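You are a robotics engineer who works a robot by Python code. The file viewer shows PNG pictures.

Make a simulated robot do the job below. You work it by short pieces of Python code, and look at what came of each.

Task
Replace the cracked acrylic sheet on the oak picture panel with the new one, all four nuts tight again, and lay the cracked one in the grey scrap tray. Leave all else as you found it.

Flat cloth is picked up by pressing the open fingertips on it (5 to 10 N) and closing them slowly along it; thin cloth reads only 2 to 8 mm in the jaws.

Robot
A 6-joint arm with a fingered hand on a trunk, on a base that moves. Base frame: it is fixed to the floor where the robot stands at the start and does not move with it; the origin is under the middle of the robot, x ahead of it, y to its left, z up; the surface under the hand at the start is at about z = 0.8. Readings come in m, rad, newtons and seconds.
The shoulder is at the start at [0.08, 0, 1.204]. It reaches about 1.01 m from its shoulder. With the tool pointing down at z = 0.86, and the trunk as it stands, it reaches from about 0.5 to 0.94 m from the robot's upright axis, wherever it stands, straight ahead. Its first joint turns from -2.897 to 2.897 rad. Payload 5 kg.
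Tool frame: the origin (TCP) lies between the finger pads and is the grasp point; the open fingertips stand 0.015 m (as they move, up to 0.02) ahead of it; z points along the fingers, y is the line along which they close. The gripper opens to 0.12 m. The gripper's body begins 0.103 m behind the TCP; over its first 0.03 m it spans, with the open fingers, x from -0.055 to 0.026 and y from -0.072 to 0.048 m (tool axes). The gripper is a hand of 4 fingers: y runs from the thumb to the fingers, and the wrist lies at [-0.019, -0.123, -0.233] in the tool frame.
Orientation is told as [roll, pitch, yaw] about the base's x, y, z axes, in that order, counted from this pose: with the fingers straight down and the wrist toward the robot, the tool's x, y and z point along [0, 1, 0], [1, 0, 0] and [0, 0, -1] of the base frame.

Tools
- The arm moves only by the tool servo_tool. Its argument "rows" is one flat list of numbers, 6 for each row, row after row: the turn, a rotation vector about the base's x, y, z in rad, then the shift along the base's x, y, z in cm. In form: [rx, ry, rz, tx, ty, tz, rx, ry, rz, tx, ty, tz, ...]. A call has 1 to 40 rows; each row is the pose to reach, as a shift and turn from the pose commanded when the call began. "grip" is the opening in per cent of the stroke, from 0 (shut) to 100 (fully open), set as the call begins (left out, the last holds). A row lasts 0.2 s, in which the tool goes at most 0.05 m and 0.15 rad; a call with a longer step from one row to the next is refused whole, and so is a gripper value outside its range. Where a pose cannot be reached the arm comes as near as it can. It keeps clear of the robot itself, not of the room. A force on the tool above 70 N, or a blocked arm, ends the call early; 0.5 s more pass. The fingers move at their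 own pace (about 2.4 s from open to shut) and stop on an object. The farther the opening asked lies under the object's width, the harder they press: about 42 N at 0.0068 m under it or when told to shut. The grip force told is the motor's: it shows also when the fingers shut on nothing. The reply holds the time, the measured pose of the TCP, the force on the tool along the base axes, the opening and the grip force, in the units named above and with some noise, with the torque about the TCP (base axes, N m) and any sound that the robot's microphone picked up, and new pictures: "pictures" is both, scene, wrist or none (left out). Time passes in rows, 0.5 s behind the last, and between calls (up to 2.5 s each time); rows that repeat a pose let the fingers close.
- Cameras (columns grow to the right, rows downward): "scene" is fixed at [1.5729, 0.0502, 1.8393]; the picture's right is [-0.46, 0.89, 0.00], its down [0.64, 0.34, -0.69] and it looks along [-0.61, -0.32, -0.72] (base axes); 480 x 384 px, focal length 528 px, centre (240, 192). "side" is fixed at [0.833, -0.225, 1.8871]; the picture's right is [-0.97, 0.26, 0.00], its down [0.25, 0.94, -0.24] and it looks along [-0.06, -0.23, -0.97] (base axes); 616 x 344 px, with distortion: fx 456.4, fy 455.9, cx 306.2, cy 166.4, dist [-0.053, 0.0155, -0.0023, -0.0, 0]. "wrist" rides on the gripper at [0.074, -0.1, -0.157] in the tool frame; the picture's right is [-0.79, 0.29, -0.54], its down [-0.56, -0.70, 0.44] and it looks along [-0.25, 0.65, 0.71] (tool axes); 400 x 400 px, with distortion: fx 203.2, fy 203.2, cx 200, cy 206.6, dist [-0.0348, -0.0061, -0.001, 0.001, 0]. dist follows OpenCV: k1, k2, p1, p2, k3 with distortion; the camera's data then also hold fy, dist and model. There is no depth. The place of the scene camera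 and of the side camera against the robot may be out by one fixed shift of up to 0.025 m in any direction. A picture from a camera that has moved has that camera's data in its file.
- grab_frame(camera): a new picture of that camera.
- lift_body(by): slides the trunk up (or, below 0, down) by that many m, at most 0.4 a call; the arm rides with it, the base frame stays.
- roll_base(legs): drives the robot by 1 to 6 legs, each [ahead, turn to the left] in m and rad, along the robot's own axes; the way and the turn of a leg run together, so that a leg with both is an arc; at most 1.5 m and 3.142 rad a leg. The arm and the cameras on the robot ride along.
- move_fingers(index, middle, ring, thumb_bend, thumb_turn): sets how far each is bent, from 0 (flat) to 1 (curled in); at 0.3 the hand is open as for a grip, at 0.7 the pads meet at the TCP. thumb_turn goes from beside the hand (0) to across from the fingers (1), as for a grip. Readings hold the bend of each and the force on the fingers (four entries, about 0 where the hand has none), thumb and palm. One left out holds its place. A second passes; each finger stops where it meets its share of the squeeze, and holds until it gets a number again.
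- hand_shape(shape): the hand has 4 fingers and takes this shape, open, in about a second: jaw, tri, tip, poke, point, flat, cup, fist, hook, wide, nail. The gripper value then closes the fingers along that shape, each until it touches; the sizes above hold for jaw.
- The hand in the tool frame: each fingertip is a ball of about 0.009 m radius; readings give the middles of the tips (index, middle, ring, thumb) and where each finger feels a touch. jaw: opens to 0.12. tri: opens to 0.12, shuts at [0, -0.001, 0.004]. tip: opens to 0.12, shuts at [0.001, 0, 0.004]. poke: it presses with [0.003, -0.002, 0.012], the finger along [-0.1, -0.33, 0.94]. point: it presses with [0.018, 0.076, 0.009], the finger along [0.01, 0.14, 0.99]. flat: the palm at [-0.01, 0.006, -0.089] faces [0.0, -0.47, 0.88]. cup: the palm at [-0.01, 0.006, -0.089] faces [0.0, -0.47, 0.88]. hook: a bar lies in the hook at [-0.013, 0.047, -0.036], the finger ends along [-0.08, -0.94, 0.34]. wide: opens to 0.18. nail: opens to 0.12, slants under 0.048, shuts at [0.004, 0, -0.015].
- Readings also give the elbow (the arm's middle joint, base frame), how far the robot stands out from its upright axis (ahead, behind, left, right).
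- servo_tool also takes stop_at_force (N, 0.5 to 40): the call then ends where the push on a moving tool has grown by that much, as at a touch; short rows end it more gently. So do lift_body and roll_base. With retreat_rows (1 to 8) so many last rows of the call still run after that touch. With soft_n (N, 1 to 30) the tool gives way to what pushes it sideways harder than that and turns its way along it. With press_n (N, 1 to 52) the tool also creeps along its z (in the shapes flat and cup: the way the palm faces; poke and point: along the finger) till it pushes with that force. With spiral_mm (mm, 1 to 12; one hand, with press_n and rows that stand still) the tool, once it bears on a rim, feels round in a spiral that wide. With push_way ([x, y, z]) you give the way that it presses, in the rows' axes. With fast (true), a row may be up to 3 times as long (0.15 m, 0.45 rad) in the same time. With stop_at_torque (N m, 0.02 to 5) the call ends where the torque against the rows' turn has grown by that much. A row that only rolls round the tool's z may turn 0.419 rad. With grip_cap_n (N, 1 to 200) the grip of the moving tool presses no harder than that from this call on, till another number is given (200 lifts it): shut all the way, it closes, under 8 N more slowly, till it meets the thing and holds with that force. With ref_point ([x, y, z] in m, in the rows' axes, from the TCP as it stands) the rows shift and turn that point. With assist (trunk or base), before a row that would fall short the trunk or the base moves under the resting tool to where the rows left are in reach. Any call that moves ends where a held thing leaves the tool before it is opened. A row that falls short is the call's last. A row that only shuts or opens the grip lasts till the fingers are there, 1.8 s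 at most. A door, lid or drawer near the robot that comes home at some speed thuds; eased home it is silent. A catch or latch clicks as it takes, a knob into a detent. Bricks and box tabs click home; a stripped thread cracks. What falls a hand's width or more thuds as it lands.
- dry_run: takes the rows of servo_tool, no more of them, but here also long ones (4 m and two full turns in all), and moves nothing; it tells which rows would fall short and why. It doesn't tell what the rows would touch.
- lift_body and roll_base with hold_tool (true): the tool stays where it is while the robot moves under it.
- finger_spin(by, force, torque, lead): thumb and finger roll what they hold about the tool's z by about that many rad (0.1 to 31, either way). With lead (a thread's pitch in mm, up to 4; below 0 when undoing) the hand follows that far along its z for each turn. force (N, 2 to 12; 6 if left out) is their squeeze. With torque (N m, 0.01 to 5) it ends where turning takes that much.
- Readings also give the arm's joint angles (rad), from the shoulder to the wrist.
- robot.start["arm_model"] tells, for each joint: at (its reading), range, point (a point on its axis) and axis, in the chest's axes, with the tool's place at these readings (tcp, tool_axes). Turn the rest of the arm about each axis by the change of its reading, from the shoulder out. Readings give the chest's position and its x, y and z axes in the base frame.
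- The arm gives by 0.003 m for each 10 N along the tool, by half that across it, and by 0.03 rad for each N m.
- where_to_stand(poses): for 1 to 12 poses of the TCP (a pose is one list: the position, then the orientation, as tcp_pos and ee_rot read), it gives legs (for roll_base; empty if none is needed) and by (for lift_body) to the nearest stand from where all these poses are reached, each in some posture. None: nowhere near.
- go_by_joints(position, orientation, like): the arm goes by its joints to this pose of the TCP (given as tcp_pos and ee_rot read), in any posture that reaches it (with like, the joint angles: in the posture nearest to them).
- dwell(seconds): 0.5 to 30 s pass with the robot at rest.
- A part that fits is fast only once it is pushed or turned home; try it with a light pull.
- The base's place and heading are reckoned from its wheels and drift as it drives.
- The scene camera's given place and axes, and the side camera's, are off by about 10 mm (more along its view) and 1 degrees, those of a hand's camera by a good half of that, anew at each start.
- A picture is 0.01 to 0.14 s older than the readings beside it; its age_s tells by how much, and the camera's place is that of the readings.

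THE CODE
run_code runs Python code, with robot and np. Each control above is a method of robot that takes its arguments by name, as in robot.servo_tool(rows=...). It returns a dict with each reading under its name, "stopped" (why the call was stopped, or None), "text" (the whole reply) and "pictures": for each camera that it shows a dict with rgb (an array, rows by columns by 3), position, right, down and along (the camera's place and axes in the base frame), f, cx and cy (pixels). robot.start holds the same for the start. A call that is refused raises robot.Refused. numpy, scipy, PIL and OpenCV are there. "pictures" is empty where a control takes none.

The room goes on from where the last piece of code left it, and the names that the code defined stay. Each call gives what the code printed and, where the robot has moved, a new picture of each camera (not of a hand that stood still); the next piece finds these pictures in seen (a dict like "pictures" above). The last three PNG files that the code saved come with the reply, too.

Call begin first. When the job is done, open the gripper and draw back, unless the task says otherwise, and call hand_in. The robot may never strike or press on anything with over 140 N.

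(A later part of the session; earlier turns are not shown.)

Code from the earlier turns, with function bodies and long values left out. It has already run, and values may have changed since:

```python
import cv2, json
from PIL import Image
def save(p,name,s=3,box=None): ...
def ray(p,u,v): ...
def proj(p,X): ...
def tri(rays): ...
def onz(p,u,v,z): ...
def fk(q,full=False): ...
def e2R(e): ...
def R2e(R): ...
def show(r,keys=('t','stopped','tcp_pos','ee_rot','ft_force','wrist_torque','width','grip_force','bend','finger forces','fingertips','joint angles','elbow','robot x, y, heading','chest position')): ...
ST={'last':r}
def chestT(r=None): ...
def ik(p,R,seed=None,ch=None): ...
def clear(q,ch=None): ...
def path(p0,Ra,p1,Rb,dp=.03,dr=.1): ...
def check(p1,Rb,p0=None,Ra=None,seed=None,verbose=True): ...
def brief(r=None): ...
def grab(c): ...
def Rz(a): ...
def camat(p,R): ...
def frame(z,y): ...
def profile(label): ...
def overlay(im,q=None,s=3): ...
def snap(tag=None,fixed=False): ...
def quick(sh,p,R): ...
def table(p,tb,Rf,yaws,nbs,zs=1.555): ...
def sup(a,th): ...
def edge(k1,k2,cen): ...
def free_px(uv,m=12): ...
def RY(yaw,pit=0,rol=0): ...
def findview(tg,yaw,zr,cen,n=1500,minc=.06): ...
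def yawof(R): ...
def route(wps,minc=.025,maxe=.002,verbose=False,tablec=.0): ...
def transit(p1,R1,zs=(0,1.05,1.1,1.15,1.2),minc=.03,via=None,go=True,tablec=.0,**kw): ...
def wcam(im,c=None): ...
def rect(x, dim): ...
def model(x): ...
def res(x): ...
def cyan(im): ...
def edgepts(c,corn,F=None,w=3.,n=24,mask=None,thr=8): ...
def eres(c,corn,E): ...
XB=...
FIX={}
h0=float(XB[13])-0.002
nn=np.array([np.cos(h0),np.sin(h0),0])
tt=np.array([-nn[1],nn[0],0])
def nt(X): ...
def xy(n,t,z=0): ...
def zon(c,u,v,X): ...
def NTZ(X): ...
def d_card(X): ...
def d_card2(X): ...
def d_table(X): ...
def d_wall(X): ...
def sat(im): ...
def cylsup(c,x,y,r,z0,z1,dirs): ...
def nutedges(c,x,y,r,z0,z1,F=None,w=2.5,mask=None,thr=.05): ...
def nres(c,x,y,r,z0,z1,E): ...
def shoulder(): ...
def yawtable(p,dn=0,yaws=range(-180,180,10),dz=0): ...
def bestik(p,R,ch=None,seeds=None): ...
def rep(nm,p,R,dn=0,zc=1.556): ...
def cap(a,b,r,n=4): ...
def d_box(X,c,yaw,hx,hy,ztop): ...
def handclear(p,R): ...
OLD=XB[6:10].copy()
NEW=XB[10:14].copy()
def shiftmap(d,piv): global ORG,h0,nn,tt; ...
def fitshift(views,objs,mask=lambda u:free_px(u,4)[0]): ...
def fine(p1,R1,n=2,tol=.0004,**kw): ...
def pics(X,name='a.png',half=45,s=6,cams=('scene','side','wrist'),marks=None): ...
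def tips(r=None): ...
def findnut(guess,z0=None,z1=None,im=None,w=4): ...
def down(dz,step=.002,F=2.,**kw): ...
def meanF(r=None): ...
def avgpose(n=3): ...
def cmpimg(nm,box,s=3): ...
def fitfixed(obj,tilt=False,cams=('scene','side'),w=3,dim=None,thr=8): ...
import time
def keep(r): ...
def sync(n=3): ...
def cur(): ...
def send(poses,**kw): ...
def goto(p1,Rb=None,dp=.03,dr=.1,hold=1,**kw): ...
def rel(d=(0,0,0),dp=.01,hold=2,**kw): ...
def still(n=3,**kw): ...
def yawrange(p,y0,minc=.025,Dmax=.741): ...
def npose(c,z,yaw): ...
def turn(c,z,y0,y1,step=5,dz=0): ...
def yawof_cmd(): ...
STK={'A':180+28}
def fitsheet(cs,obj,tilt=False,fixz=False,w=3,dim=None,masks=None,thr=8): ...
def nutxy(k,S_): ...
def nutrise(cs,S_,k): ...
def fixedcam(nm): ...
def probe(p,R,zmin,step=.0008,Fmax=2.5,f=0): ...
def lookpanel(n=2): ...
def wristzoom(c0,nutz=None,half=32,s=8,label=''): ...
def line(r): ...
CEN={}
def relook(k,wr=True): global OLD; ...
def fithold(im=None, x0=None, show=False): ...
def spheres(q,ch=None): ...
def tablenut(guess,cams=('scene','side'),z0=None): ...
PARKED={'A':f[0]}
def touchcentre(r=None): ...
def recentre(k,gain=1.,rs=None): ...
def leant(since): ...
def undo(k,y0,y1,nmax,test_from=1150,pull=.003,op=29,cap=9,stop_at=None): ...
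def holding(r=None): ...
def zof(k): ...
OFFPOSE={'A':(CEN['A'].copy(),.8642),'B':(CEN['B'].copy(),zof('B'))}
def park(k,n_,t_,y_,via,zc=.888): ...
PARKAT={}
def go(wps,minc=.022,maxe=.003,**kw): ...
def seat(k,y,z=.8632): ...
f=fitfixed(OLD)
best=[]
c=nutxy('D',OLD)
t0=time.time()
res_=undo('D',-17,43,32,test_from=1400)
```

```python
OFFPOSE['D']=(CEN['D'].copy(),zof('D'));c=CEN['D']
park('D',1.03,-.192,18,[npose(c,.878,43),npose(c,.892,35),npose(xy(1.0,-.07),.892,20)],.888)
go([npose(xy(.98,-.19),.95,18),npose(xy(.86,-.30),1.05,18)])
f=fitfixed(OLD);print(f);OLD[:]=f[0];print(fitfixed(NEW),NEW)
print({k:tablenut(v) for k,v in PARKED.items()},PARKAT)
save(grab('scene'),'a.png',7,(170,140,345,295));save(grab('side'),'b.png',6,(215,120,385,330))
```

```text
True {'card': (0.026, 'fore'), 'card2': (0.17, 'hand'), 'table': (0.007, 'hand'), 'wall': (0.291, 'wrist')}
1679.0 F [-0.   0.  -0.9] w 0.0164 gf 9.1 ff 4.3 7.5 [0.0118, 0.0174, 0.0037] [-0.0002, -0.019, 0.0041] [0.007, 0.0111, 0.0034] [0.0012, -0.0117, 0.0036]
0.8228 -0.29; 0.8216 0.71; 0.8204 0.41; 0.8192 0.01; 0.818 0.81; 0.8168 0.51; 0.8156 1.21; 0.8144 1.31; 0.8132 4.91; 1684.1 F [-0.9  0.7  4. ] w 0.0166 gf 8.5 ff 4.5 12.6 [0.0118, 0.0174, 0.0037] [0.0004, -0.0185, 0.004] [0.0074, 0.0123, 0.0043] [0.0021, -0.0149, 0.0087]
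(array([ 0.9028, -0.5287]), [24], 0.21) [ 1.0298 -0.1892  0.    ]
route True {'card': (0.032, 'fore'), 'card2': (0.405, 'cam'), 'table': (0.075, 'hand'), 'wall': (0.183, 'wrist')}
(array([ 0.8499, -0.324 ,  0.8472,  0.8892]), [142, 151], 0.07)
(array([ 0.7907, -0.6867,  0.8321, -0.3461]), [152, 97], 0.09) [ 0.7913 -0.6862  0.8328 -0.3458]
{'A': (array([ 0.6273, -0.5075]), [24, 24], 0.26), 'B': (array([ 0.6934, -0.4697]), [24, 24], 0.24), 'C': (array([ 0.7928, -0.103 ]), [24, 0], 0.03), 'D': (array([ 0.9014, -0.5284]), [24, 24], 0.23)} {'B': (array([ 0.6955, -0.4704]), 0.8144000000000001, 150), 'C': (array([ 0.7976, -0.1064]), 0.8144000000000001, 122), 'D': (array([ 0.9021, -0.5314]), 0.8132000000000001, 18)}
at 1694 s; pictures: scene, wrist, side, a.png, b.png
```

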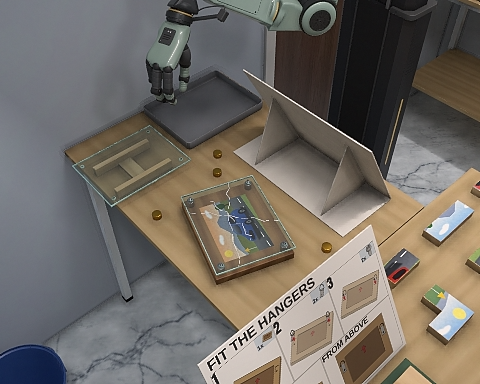

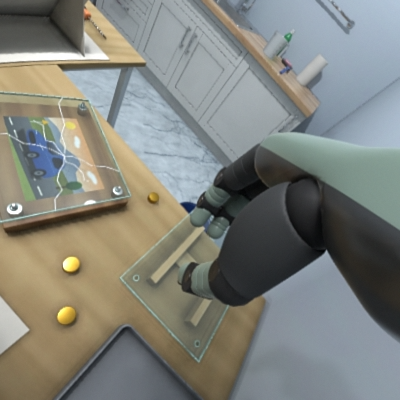

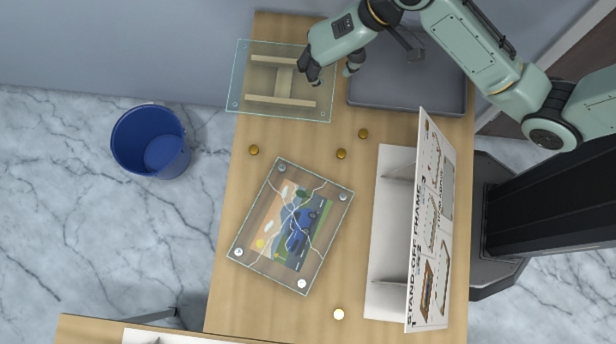

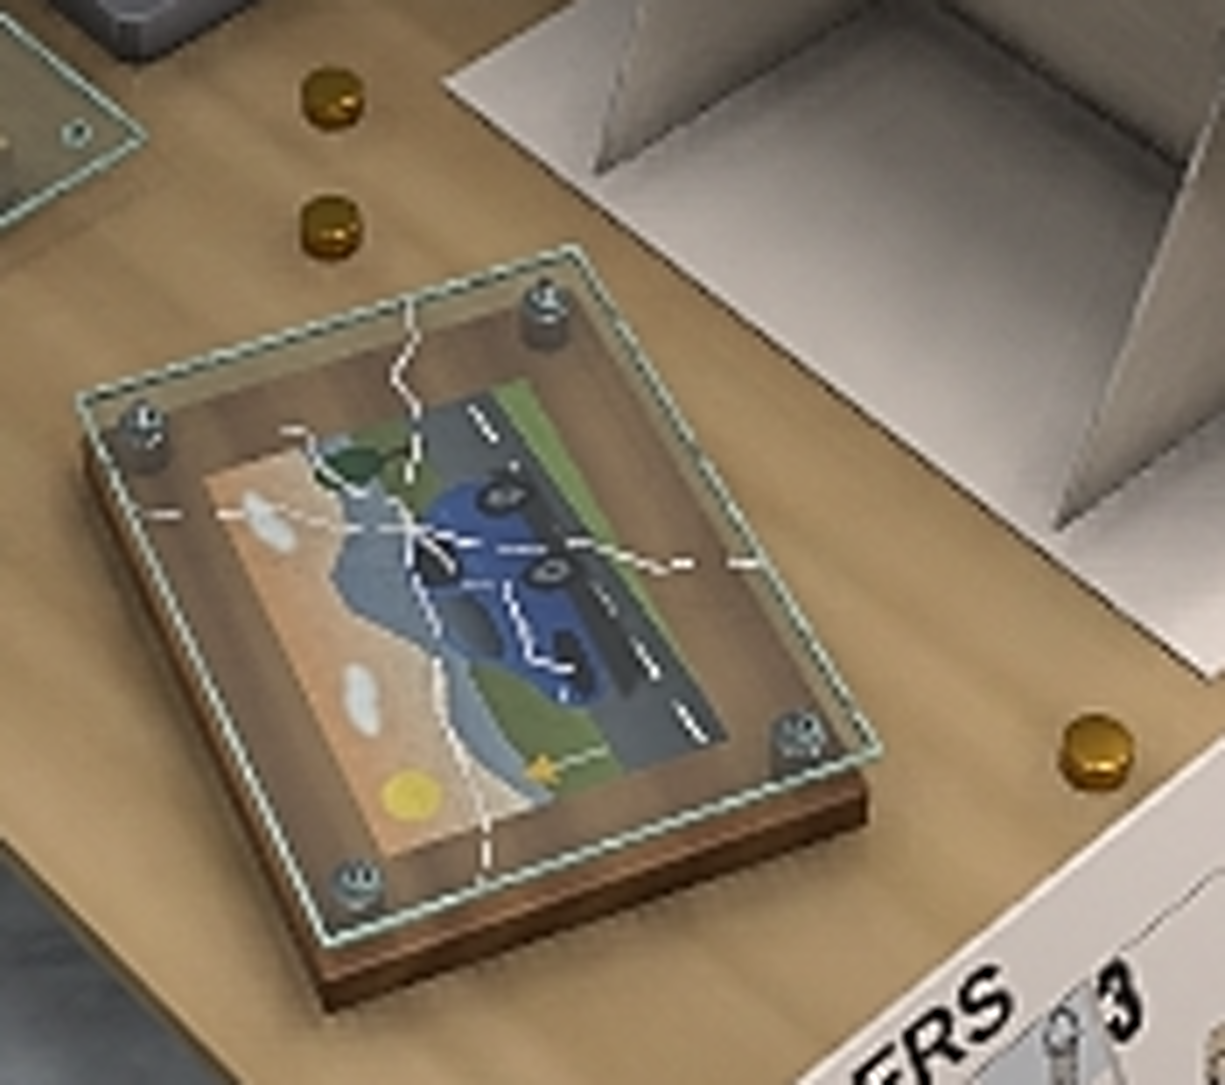

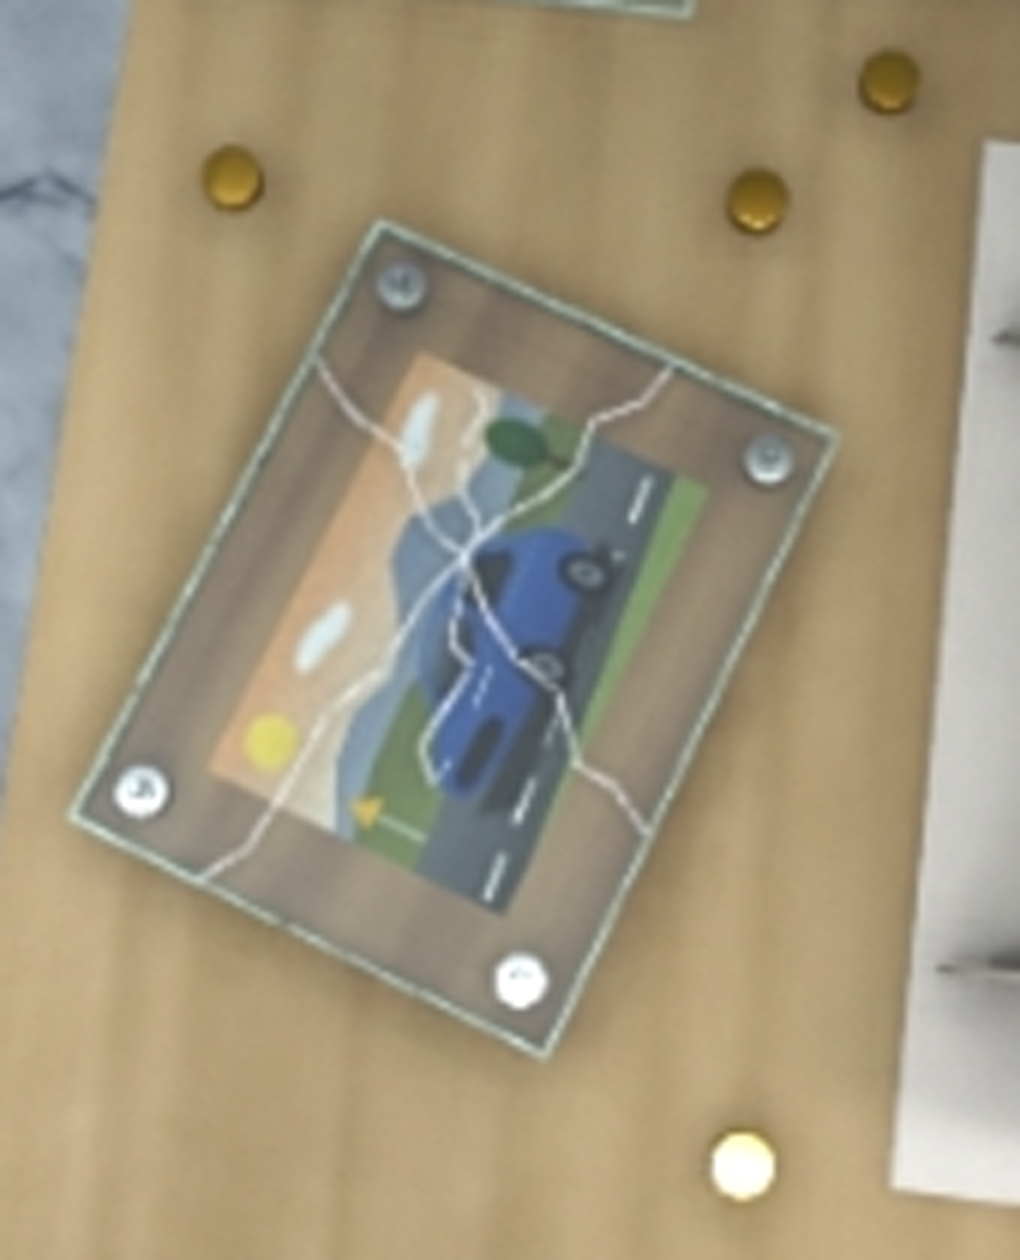

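```python
def profile(label):
    im=fixedcam('side');r=ST['last'];p=np.array(r['tcp_pos']);R=e2R(r['ee_rot'])
    ys=np.linspace(-.06,.08,420);zs=np.linspace(-.11,.03,420)
    Y,Z=np.meshgrid(ys,zs,indexing='ij')
    X=p+np.stack([np.zeros(Y.size)+.008,Y.ravel(),Z.ravel()],1)@R.T
    uv=proj(im,X).reshape(420,420,2).astype(np.float32)
    out=cv2.remap(np.ascontiguousarray(im['rgb']),uv[...,0],uv[...,1],cv2.INTER_CUBIC)
    for f in r['fingertips']: cv2.circle(out,(int((f[2]+.11)*3000),int((f[1]+.06)*3000)),27,(255,0,0),1)
    for v in range(0,420,60): out[v,::6]=(255,255,0);out[::6,(v+30)%420]=(255,255,0)
    cv2.putText(out,label,(5,15),0,.5,(255,255,0),1)
    return out
go([npose(xy(.9,-.15),1.2,10)])
keep(robot.hand_shape(shape='jaw'));still(3,grip=60,grip_cap_n=200)
p1=xy(.98,-.02,1.38);o=np.array(FIX['side']['position'])-p1;o/=np.linalg.norm(o)
xx=o;zz=nn*0.85+tt*0.5;zz-=xx*(zz@xx);zz/=np.linalg.norm(zz);Rp=np.stack([xx,np.cross(zz,xx),zz],1)
go([(xy(.97,-.1,1.3),RY(0,-30)),(p1,Rp)])
tiles=[]
for f,b in [(.45,.8),(.45,.82),(.45,.84),(.45,.86),(.45,.88),(.55,.75),(.62,.7),(.68,.6)]:
    keep(robot.move_fingers(index=f,middle=f,ring=f,thumb_bend=b,thumb_turn=1.0));r=keep(robot.dwell(seconds=.7))
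    print(f,b,r['fingertips'],r['finger forces']);tiles.append(profile(f'f {f} thumb {b}'))
Image.fromarray(np.vstack([np.hstack(tiles[i:i+4]) for i in (0,4)])).save('a.png')
```

```text
route True {'card': (0.089, 'fore'), 'card2': (0.424, 'hand'), 'table': (0.252, 'hand'), 'wall': (0.204, 'wrist')}
route True {'card': (0.089, 'fore'), 'card2': (0.374, 'wrist'), 'table': (0.272, 'fore'), 'wall': (0.348, 'upper')}
0.45 0.8 [[0.008, 0.0475, 0.0055], [-0.0135, 0.0454, 0.0053], [-0.0347, 0.0473, -0.0002], [0.0046, 0.0121, -0.0055]] [0.0, 0.1, 0.1, 0.1, 0.0, 0.0]
0.45 0.82 [[0.008, 0.0475, 0.0055], [-0.0135, 0.0454, 0.0053], [-0.0347, 0.0473, -0.0002], [0.0059, 0.0167, -0.0089]] [0.0, 0.0, 0.0, 0.1, 0.0, 0.0]
0.45 0.84 [[0.008, 0.0475, 0.0055], [-0.0135, 0.0454, 0.0053], [-0.0347, 0.0473, -0.0002], [0.0064, 0.0191, -0.0121]] [0.1, 0.1, 0.0, 0.0, 0.0, 0.0]
0.45 0.86 [[0.008, 0.0475, 0.0055], [-0.0135, 0.0454, 0.0053], [-0.0347, 0.0473, -0.0002], [0.0081, 0.0235, -0.0142]] [0.1, 0.1, 0.1, 0.1, 0.0, 0.0]
0.45 0.88 [[0.008, 0.0475, 0.0055], [-0.0135, 0.0454, 0.0053], [-0.0347, 0.0473, -0.0002], [0.0238, 0.0255, -0.0183]] [0.0, 0.0, 0.0, 0.0, 0.0, 0.0]
0.55 0.75 [[0.0081, 0.0328, 0.005], [-0.0145, 0.0309, 0.0055], [-0.035, 0.0315, -0.0004], [0.0023, 0.0018, -0.0001]] [0.0, 0.0, 0.0, 0.1, 0.0, 0.0]
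0.62 0.7 [[0.0071, 0.0211, 0.0057], [-0.0149, 0.0211, 0.0053], [-0.0347, 0.0214, 0.0001], [0.0009, -0.0096, 0.0044]] [0.1, 0.0, 0.0, 0.1, 0.0, 0.0]
0.68 0.6 [[0.0066, 0.0125, 0.0052], [-0.0143, 0.0121, 0.0048], [-0.035, 0.0129, 0.0001], [0.0008, -0.0254, 0.0038]] [0.0, 0.1, 0.0, 0.0, 0.0, 0.1]
at 1719 s; pictures: scene, wrist, side, a.png
```

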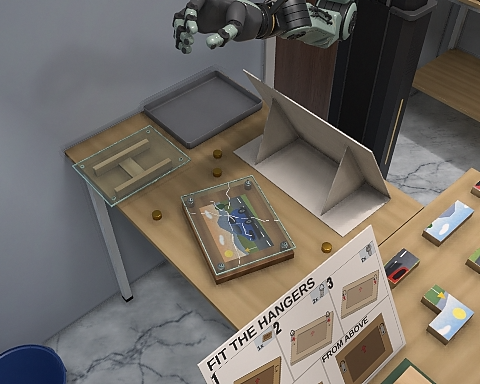

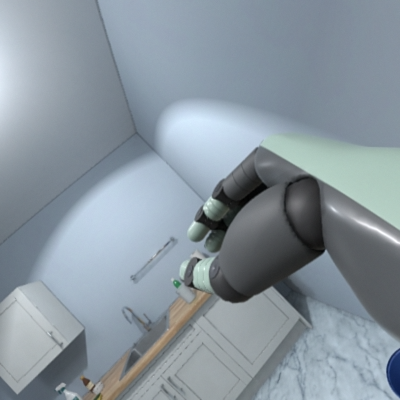

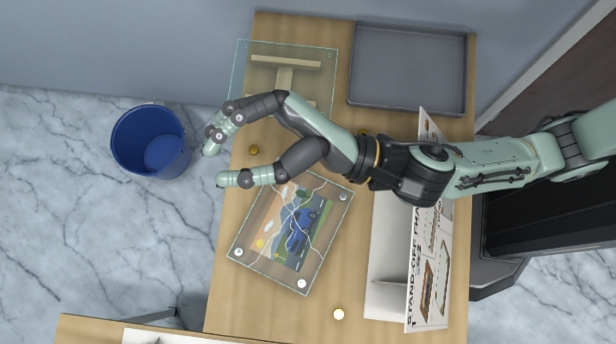

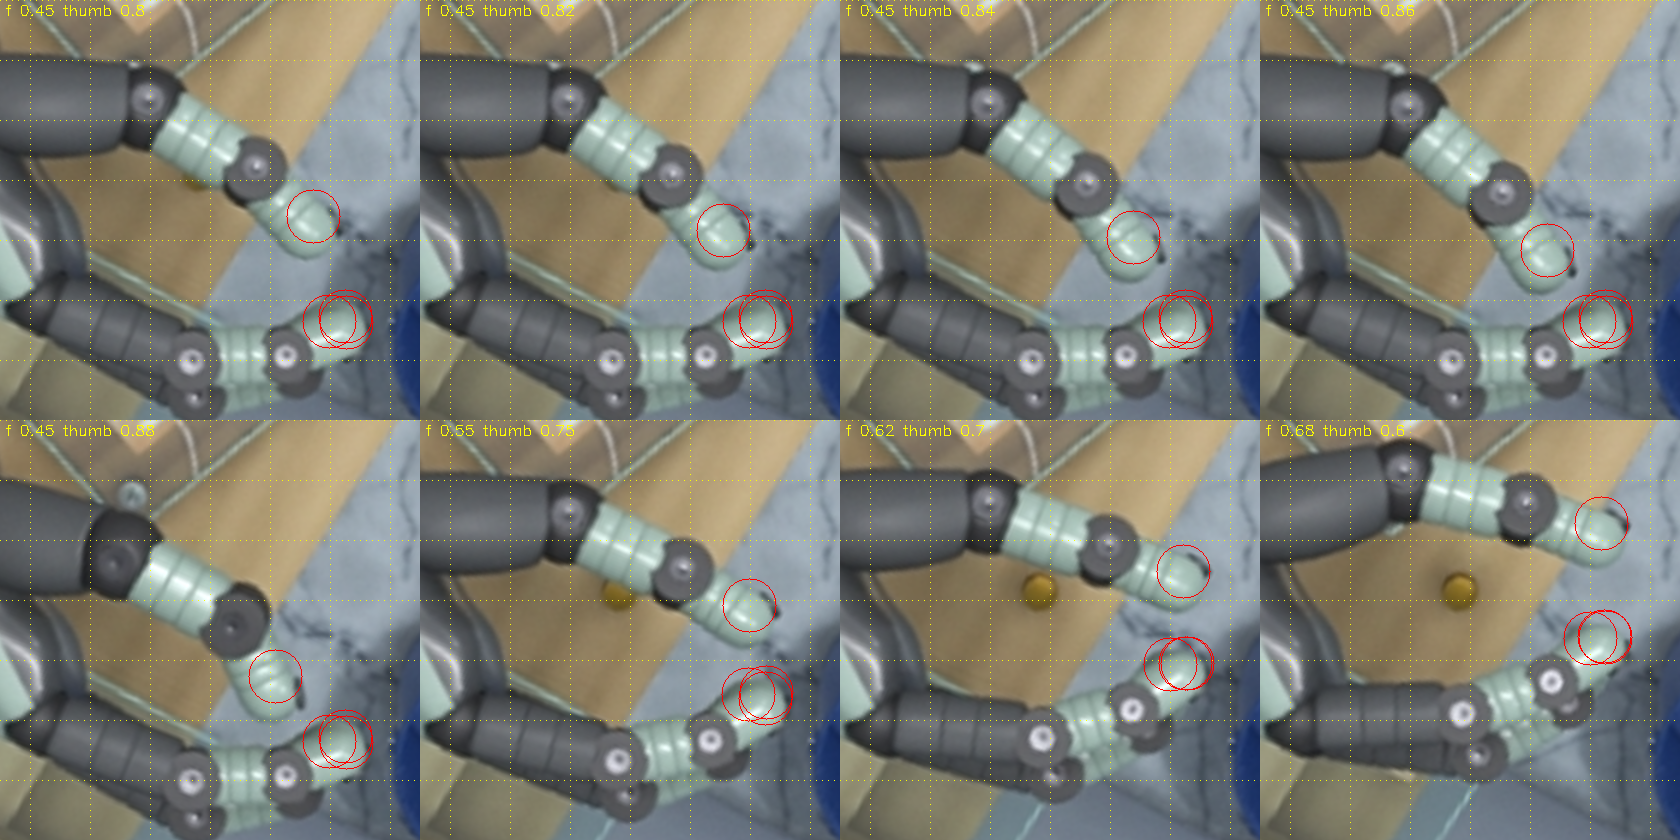

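```python
HS=cap([0,-.034,-.123],[.002,-.026,-.06],.016)+cap([.002,-.026,-.06],[.005,0,-.03],.011)+cap([.005,0,-.03],[.007,.021,-.013],.009)
for x_,yp in((.008,.053),(-.014,.065),(-.035,.053)): HS+=cap([x_,.04,-.1],[x_,yp,-.044],.011)+cap([x_,yp,-.044],[x_,.047,-.013],.01)+cap([x_,.047,-.013],[x_,.033,.005],.009,3)
for x_ in(.006,-.037): HS+=cap([x_,.03,-.1],[x_,-.05,-.145],.02,6)
HS+=cap([0,-.08,-.18],[.078,-.107,-.165],.014)
HAND={'c':np.array([h[0] for h in HS]),'r':np.array([h[1] for h in HS])}
FTIP=np.array([.008,.033,.005])
def edgeframe(S_,which):
    R=Rz(S_[3])
    if which=='old': a=R@[0,1,0];m=np.array(S_[:3])-a*.1
    else: a=R@[0,-1,0];m=np.array(S_[:3])-a*.1
    return m,a,np.cross([0,0,-1],a)
def grippose(m,a,u,off_,depth,ztip,th,tip=None):
    R=sup(a,th);X=m+u*off_+a*depth;X[2]=ztip
    return X-R@(FTIP if tip is None else tip),R
mO,aO,uO=edgeframe(OLD,'old');mN,aN,uN=edgeframe(NEW,'new');print(nt(mO),nt(mN),uO@nn,uO@tt,uN@nn)
def repz(nm,p,R,dn):
    c=chestT();out=[]
    for zc in np.arange(1.56,1.25,-.02):
        o=quick(np.r_[(shoulder()+nn*dn)[:2],zc],p,R)
        if o and o[1]<.742 and o[0]>.02: out.append('%.2f:%d'%(zc,o[0]*1000))
    print(nm,dn,out)
for dn in [.04,.07,.1,.13]:
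    for th in [20,30]:
        repz('DA %d'%th,*grippose(mO,aO,uO,.05,-.025,.833,th),dn);repz('DA in %d'%th,*grippose(mO,aO,uO,.05,.02,.833,th),dn);repz('  NL %d'%th,*grippose(mN,aN,uN,.05,.02,.82,th),dn)
```

```text
[ 1.0048 -0.0476  0.8472] [ 0.9784 -0.2752  0.8328] 0.3276537119822339 0.9447978858064104 -0.9999980000006666
DA 20 0.04 []
DA in 20 0.04 []
  NL 20 0.04 ['1.56:51', '1.54:24']
DA 30 0.04 []
DA in 30 0.04 ['1.34:56', '1.32:53']
  NL 30 0.04 ['1.56:40']
DA 20 0.07 []
DA in 20 0.07 []
  NL 20 0.07 ['1.56:28']
DA 30 0.07 ['1.32:96']
DA in 30 0.07 ['1.42:83', '1.40:64', '1.38:55', '1.36:53']
  NL 30 0.07 ['1.56:24']
DA 20 0.1 []
DA in 20 0.1 ['1.38:102']
  NL 20 0.1 []
DA 30 0.1 ['1.40:112', '1.38:100', '1.36:95']
DA in 30 0.1 ['1.46:87', '1.44:68', '1.42:58', '1.40:54']
  NL 30 0.1 []
DA 20 0.13 ['1.36:140']
DA in 20 0.13 ['1.42:104']
  NL 20 0.13 []
DA 30 0.13 ['1.44:113', '1.42:101', '1.40:96']
DA in 30 0.13 ['1.52:132', '1.50:100', '1.48:78', '1.46:64', '1.44:56', '1.42:54']
  NL 30 0.13 []
at 1719 s; pictures: none, as the robot has not moved
```

```python
keep(robot.move_fingers(index=.5,middle=.5,ring=.48,thumb_bend=.68,thumb_turn=1.0))
Rs_=sup(aO,45)
go([(xy(.97,-.08,1.25),RY(0,-20)),(xy(.93,-.03,1.10),RY(-19,15)),(xy(.90,-.01,1.03),Rs_)])
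def drive(d,hold=False):
    r=keep(robot.roll_base(legs=[[float(d),0]],hold_tool=hold));b=r['robot x, y, heading'];print('base',r['stopped'],nt([b[0],b[1],0]),round(b[2]-h0,4));sync(2);return r
def trunk(z,hold=True):
    r=keep(robot.lift_body(by=float(z-ST['last']['chest position'][2]),hold_tool=hold));print('trunk',r['stopped'],r['chest position']);sync(2);return r
drive(.125);brief();print(ST['last']['joint angles'],clear(np.array(ST['last']['joint angles'])))
c=wcam(grab('wrist'));f=fitsheet([c],OLD);print(f,f[0]-OLD)
```

```text
route True {'card': (0.079, 'fore'), 'card2': (0.252, 'cam'), 'table': (0.187, 'tip'), 'wall': (0.348, 'upper')}
base None [ 0.4379 -0.1774  0.    ] -0.0312
t 1731.4 tcp [0.9609, -0.361, 1.0298] nt [ 1.0273 -0.0117  1.0298] rot [0.006, 0.781, -0.683] F [-0.4, 0.0, 0.6] T [0.05, -0.01, 0.02] w 0.038 gf 0.1 ff [0.1, 0.0, 0.0, 0.0, 0.0, 0.0] stop None
[-0.244, 0.555, 0.0, 1.271, 0.08, -1.939, 0.578] {'card': (0.111, 'fore'), 'card2': (0.254, 'cam'), 'table': (0.187, 'tip'), 'wall': (0.345, 'upper')}
(array([ 0.8535, -0.3242,  0.846 ,  0.8881]), [119], 0.19) [ 0.0037 -0.0002 -0.0012 -0.0011]
at 1731 s; pictures: scene, wrist, side
```

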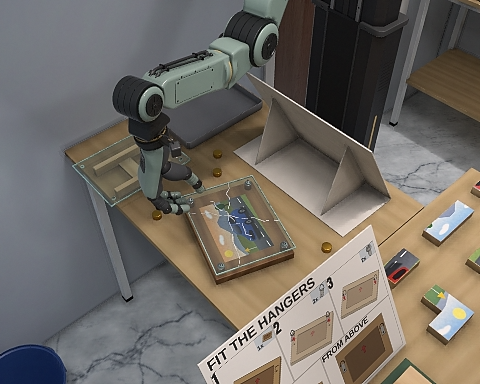

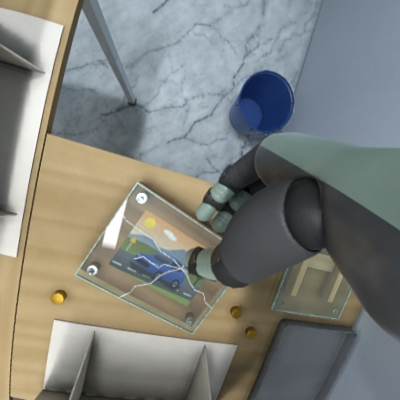

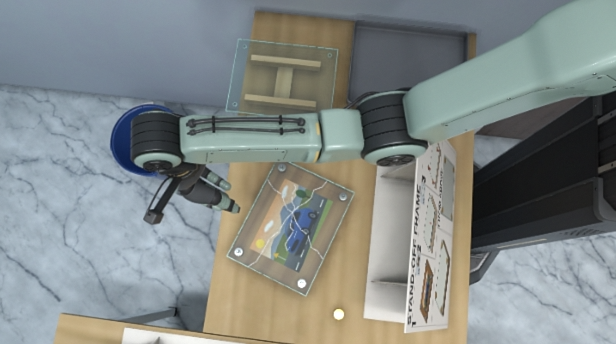

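```python
def trunkok(z1,p=None,R=None,dn=0,minc=.025):
    if p is None: p,R=cur()
    c=chestT();q=np.array(ST['last']['joint angles']);w=9;me=0
    for s in np.linspace(0,1,8):
        ch=(np.r_[(c[0]+nn*dn*s)[:2],c[0][2]+(z1-c[0][2])*s],c[1]);q,e=ik(p,R,q,ch);me=max(me,e);cl=clear(q,ch);w=min(w,cl['card'][0],cl['card2'][0],cl['wall'][0])
    print('trunk/base check',round(w,3),round(me,4),q.round(2));return w>minc and me<.002
OFF=.04
p_,R_=grippose(mO,aO,uO,OFF,-.01,.96,35);go([(p_,R_)])
if trunkok(1.49): trunk(1.49)
p_,R_=grippose(mO,aO,uO,OFF,-.02,.90,32);go([(p_,R_)])
if trunkok(1.44): trunk(1.44)
p_,R_=grippose(mO,aO,uO,OFF,-.025,.86,30);go([(p_,R_)]);brief();print(ST['last']['joint angles'],ST['last']['fingertips'])
c=wcam(grab('wrist'));f=fitsheet([c],OLD);print(f,f[0]-OLD)
pics(mO+uO*OFF,half=40,s=7,marks=tips())
```

```text
route True {'card': (0.117, 'fore'), 'card2': (0.242, 'cam'), 'table': (0.143, 'tip'), 'wall': (0.345, 'upper')}
trunk/base check 0.098 0.0191 [-0.21  0.65  0.    1.09  0.18 -2.01  0.56]
route True {'card': (0.142, 'fore'), 'card2': (0.231, 'cam'), 'table': (0.083, 'tip'), 'wall': (0.345, 'upper')}
trunk/base check 0.091 0.0066 [-0.19  0.7   0.    0.99  0.19 -2.01  0.54]
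route False {'card': (0.223, 'fore'), 'card2': (0.233, 'cam'), 'table': (0.052, 'tip'), 'wall': (0.345, 'upper'), 'ik': (0.0217, '')}
Traceback (most recent call last):
  File "code71", line 13, in <module>
    p_,R_=grippose(mO,aO,uO,OFF,-.025,.86,30);go([(p_,R_)]);brief();print(ST['last']['joint angles'],ST['last']['fingertips'])
                                              ~~^^^^^^^^^^^
  File "code63", line 4, in go
    if not ok: raise RuntimeError('route refused')
               ^^^^^^^^^^^^^^^^^^^^^^^^^^^^^^^^^^^
RuntimeError: route refused
at 1735 s; pictures: scene, wrist, side
```

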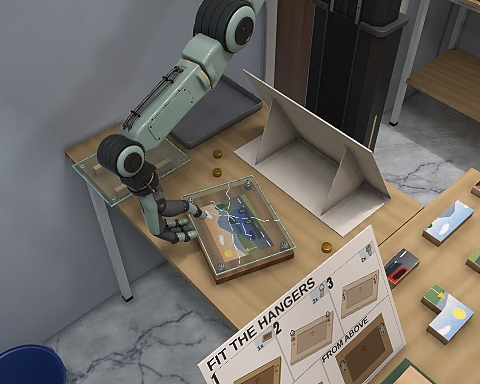

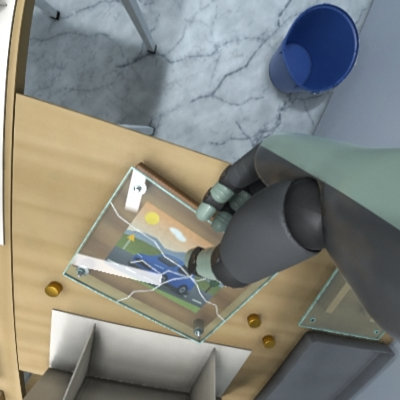

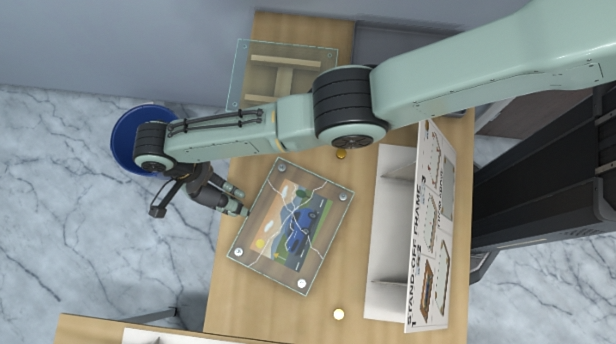

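```python
print(ST['last']['joint angles'])
if trunkok(1.515): trunk(1.515)
p_,R_=grippose(mO,aO,uO,OFF,-.022,.90,30);go([(p_,R_)]);print(ST['last']['joint angles'])
trunk(1.515-.045,hold=False);brief();print(ST['last']['joint angles'],ST['last']['fingertips'])
c=wcam(grab('wrist'));f=fitsheet([c],OLD);print(f,f[0]-OLD)
pics(mO+uO*OFF,half=40,s=7,marks=tips())
```

```text
[-0.192, 0.778, 0.0, 0.492, 0.169, -1.593, 0.468]
trunk/base check 0.129 0.0 [-0.19  0.71  0.    0.77  0.17 -1.8   0.5 ]
trunk None [0.3522, -0.3179, 1.5164]
route True {'card': (0.152, 'fore'), 'card2': (0.234, 'cam'), 'table': (0.082, 'tip'), 'wall': (0.345, 'upper')}
[-0.182, 0.761, 0.0, 0.651, 0.187, -1.77, 0.494]
trunk None [0.351, -0.3172, 1.4709]
t 1740.6 tcp [0.9556, -0.3681, 0.8865] nt [ 1.0247 -0.0202  0.8865] rot [-0.007, 1.049, -0.691] F [-0.4, -0.4, -0.2] T [-0.01, 0.02, 0.02] w 0.038 gf 0.0 ff [0.0, 0.0, 0.1, 0.1, 0.1, 0.1] stop None
[-0.182, 0.759, 0.0, 0.653, 0.187, -1.77, 0.494] [[0.0078, 0.0386, 0.0046], [-0.0144, 0.0391, 0.0048], [-0.036, 0.0422, 0.0005], [-0.0004, -0.0129, 0.0044]]
(array([ 0.8515, -0.3243,  0.8468,  0.8888]), [136], 0.11) [ 0.0016 -0.0003 -0.0004 -0.0004]
at 1741 s; pictures: scene, wrist, side, a.png
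```

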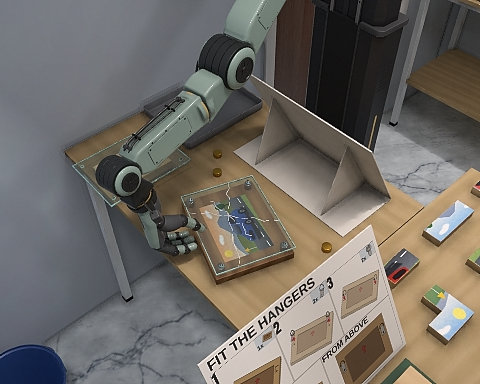

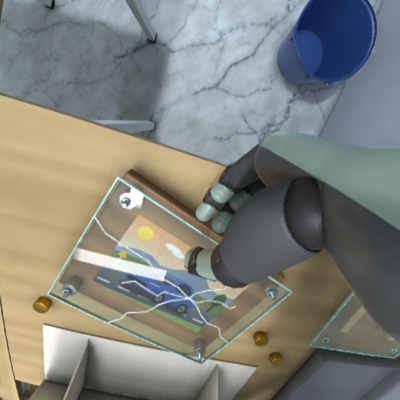

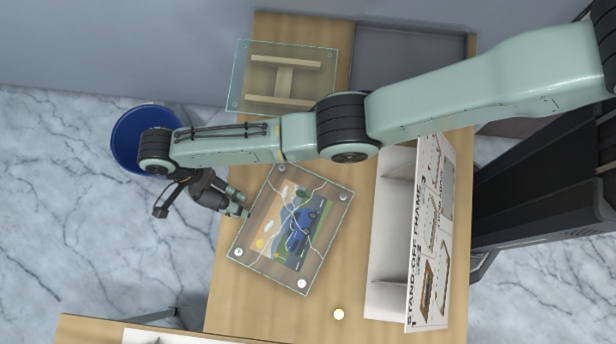

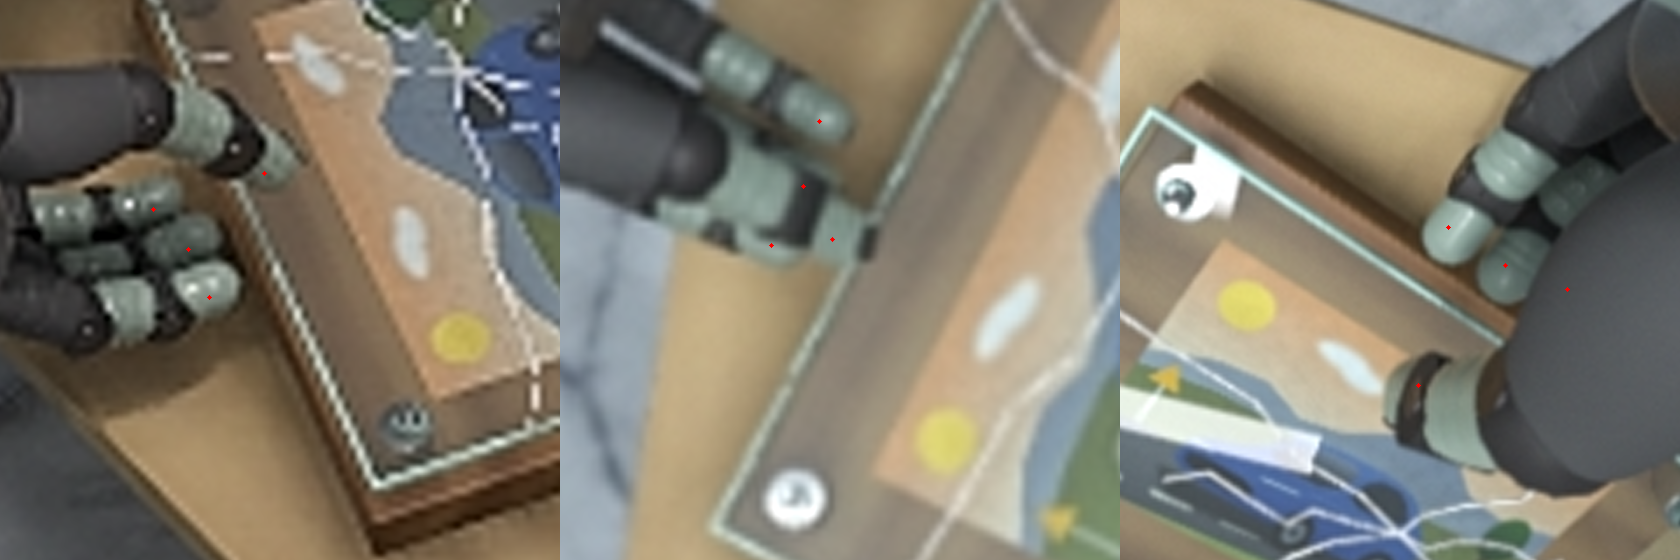

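```python
def shiftall(d):
    piv=np.r_[OLD[:2],0];d=np.array(d,float);Rm=Rz(d[3]);f=lambda v:(Rm@(np.r_[v[:2],0]-piv)+piv)[:2]+d[:2]
    for D_ in (PARKED,CEN):
        for k in D_: D_[k]=f(D_[k])
    for k in PARKAT: PARKAT[k]=(f(PARKAT[k][0]),)+PARKAT[k][1:]
    shiftmap(d,piv)
SH1=np.array([.002,.0005,0,0]);shiftall(SH1)
mO,aO,uO=edgeframe(OLD,'old')
def tipsrel(m=None,a=None,u=None):
    m,a,u=(mO,aO,uO) if m is None else (m,a,u);T=tips();return np.c_[(T-m)@u,(T-m)@a,T[:,2]]
print(tipsrel())
trunk(ST['last']['chest position'][2]-.012,hold=False)
ti=np.array(ST['last']['fingertips'][0])
ZG=.8335
go([grippose(mO,aO,uO,OFF,-.018,ZG,30,ti)],dp=.005);print(tipsrel(),meanF())
for d in np.arange(-.012,.0221,.004):
    r=goto(*grippose(mO,aO,uO,OFF,d,ZG,30,ti),hold=3);print(round(d,3),meanF().round(1),r['finger forces'],tipsrel()[:3,1:].ravel(),r.get('touch'))
    if np.linalg.norm(meanF())>3.5: break
pics(mO+uO*OFF,half=30,s=9)
```

```text
[[ 0.0384 -0.0239  0.8507]
 [ 0.0162 -0.0239  0.8503]
 [-0.0055 -0.0291  0.8498]
 [ 0.0304  0.0016  0.8955]]
trunk None [0.3537, -0.3194, 1.4572]
route True {'card': (0.104, 'fore'), 'card2': (0.229, 'cam'), 'table': (0.02, 'tip'), 'wall': (0.343, 'upper')}
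[[ 0.0403 -0.0177  0.8339]
 [ 0.0181 -0.0177  0.8333]
 [-0.0035 -0.0229  0.8327]
 [ 0.032   0.008   0.8785]] [-0.29  0.01  0.14]
-0.012 [ 0.2  0.1 -0.4] [0.1, 0.0, 0.1, 0.1, 0.0, 0.0] [-0.0115  0.8328 -0.0115  0.8322 -0.0167  0.8316] None
-0.008 [0.1 0.  0.2] [0.0, 0.0, 0.2, 0.1, 0.0, 0.0] [-0.0091  0.8344 -0.0091  0.8338 -0.0142  0.8332] None
-0.004 [-0.5  0.1 -0.2] [0.0, 0.3, 0.0, 0.0, 0.1, 0.1] [-0.0039  0.8337 -0.0039  0.8331 -0.0091  0.8325] [None, [-0.0107, 0.0462, 0.0099], None, None]
0.0 [ 0.7 -0.9  1.4] [0.1, 3.2, 0.0, 0.0, 0.1, 0.0] [-0.0006  0.8323  0.0012  0.8319 -0.0058  0.8311] [None, [-0.0141, 0.0439, 0.0074], None, None]
0.004 [ 1.4 -1.4  2.4] [0.5, 5.1, 0.1, 0.0, 0.0, 0.0] [0.0061 0.8355 0.0035 0.8361 0.0003 0.8352] [[0.0081, 0.0343, -0.005], [-0.0126, 0.0493, 0.0031], None, None]
0.008 [ 0.8 -1.5  2.1] [0.6, 6.4, 0.0, 0.0, 0.0, 0.1] [0.0084 0.8357 0.003  0.8365 0.0022 0.8348] [[0.009, 0.0367, -0.009], [-0.0105, 0.0517, 0.0014], None, None]
0.012 [ 1.8 -2.6  4.6] [0.6, 9.9, 0.0, 0.1, 0.0, 0.0] [0.0103 0.8361 0.0055 0.8369 0.0041 0.8351] [[0.009, 0.0376, -0.0106], [-0.015, 0.0539, -0.0004], None, None]
at 1751 s; pictures: scene, wrist, side, a.png
```

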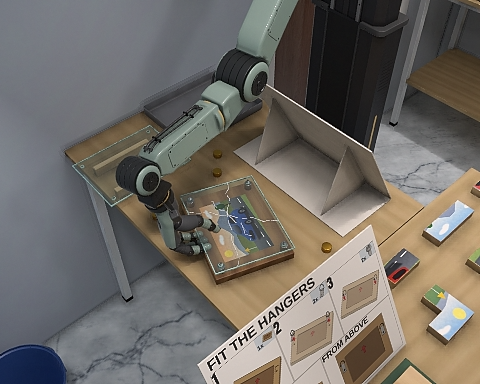

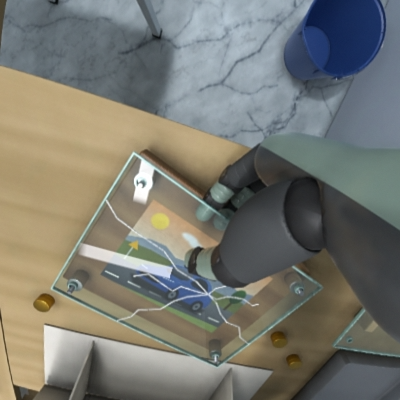

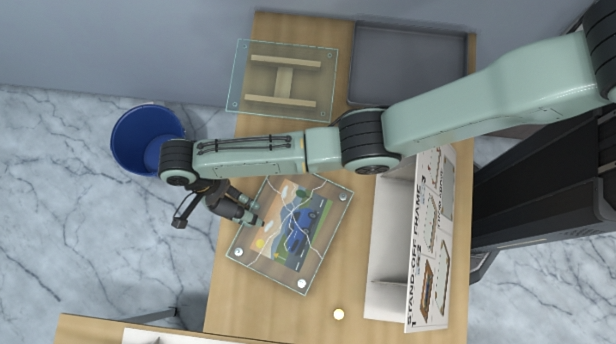

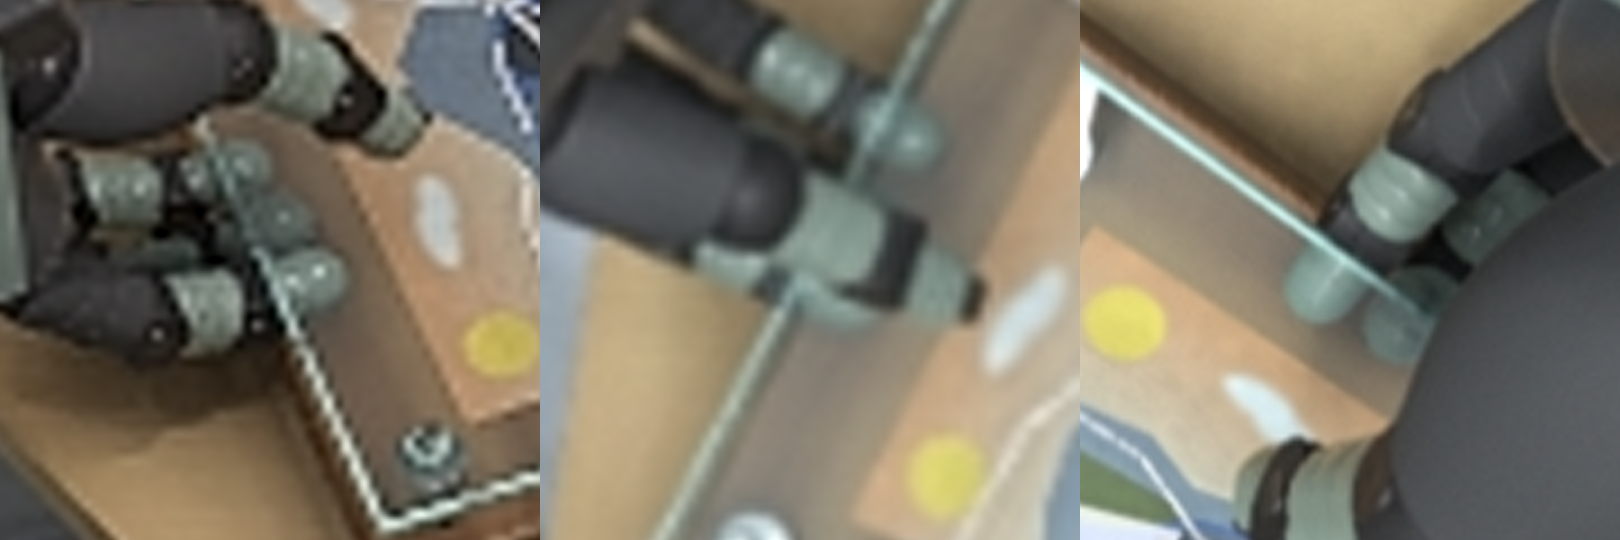

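```python
def st(lbl=''):
    r=ST['last'];print(lbl,'F',meanF().round(1),'T',r['wrist_torque'],'ff',r['finger forces'],'gf',r['grip_force'],'\n    tips',np.round(tipsrel(),4).tolist(),'\n    touch',r.get('touch'))
for d,z in [(.010,.8355),(.010,.838),(.014,.839),(.018,.8395),(.021,.840)]:
    r=goto(*grippose(mO,aO,uO,OFF,d,z,30,ti),hold=3);st((d,z))
    if np.linalg.norm(meanF())>6: break
def sheetpose(x0,cams=('wrist',),w=4):
    cs=[wcam(grab('wrist')) if n=='wrist' else fixedcam(n) for n in cams]
    return fitsheet(cs,x0,tilt=True,w=w)
print(sheetpose(OLD),sheetpose(OLD,('scene','side')))
pics(mO+uO*OFF,half=30,s=9)
```

```text
(0.01, 0.8355) F [ 0.8 -1.   2.1] T [-0.13, -0.18, 0.13] ff [1.2, 6.4, 0.1, 0.0, 0.1, 0.0] gf 3.7 
    tips [[0.0419, 0.0093, 0.8379], [0.0182, 0.0038, 0.8348], [-0.0021, 0.0031, 0.837], [0.0334, 0.0343, 0.8827]] 
    touch [[0.008, 0.0367, -0.0091], [-0.0172, 0.0562, 0.002], None, None]
(0.01, 0.838) F [-0.1  0.1 -0.6] T [0.02, 0.01, 0.02] ff [0.8, 0.0, 0.1, 0.0, 0.0, 0.0] gf 0.8 
    tips [[0.0411, 0.0095, 0.8374], [0.0142, 0.0089, 0.8368], [-0.0028, 0.0041, 0.8366], [0.0327, 0.0343, 0.8823]] 
    touch [[0.0093, 0.0365, -0.0085], None, None, None]
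(0.014, 0.839) F [ 1.  -0.9 -0.3] T [0.0, -0.02, 0.0] ff [0.0, 1.3, 0.0, 0.1, 0.0, 0.0] gf 0.7 
    tips [[0.0395, 0.0138, 0.8433], [0.0146, 0.0176, 0.8442], [-0.004, 0.0085, 0.8399], [0.0315, 0.0386, 0.8856]] 
    touch [None, [-0.0158, 0.0254, 0.0035], None, None]
(0.018, 0.8395) F [ 1.7 -1.4 -0.4] T [-0.09, 0.04, -0.06] ff [0.8, 3.2, 0.0, 0.0, 0.1, 0.0] gf 1.7 
    tips [[0.0406, 0.0171, 0.8412], [0.0194, 0.0173, 0.841], [-0.0039, 0.0116, 0.8404], [0.0314, 0.0432, 0.8854]] 
    touch [[0.0109, 0.0403, -0.0163], [-0.0127, 0.0621, -0.0034], None, None]
(0.021, 0.84) F [ 0.6 -0.8  1.1] T [-0.01, -0.05, 0.03] ff [0.3, 3.3, 0.1, 0.0, 0.0, 0.0] gf 1.8 
    tips [[0.0382, 0.0187, 0.8366], [0.0202, 0.0195, 0.8429], [-0.0047, 0.0155, 0.8408], [0.0305, 0.0471, 0.8858]] 
    touch [None, [-0.0114, 0.0629, -0.0048], None, None]
(array([ 0.8534, -0.3254,  0.8505,  0.8801, -0.0449, -0.0053]), [128], 0.04) (array([ 0.8524, -0.3242,  0.8512,  0.8838, -0.0434, -0.0023]), [130, 115], 0.06)
at 1758 s; pictures: scene, wrist, side, a.png
```

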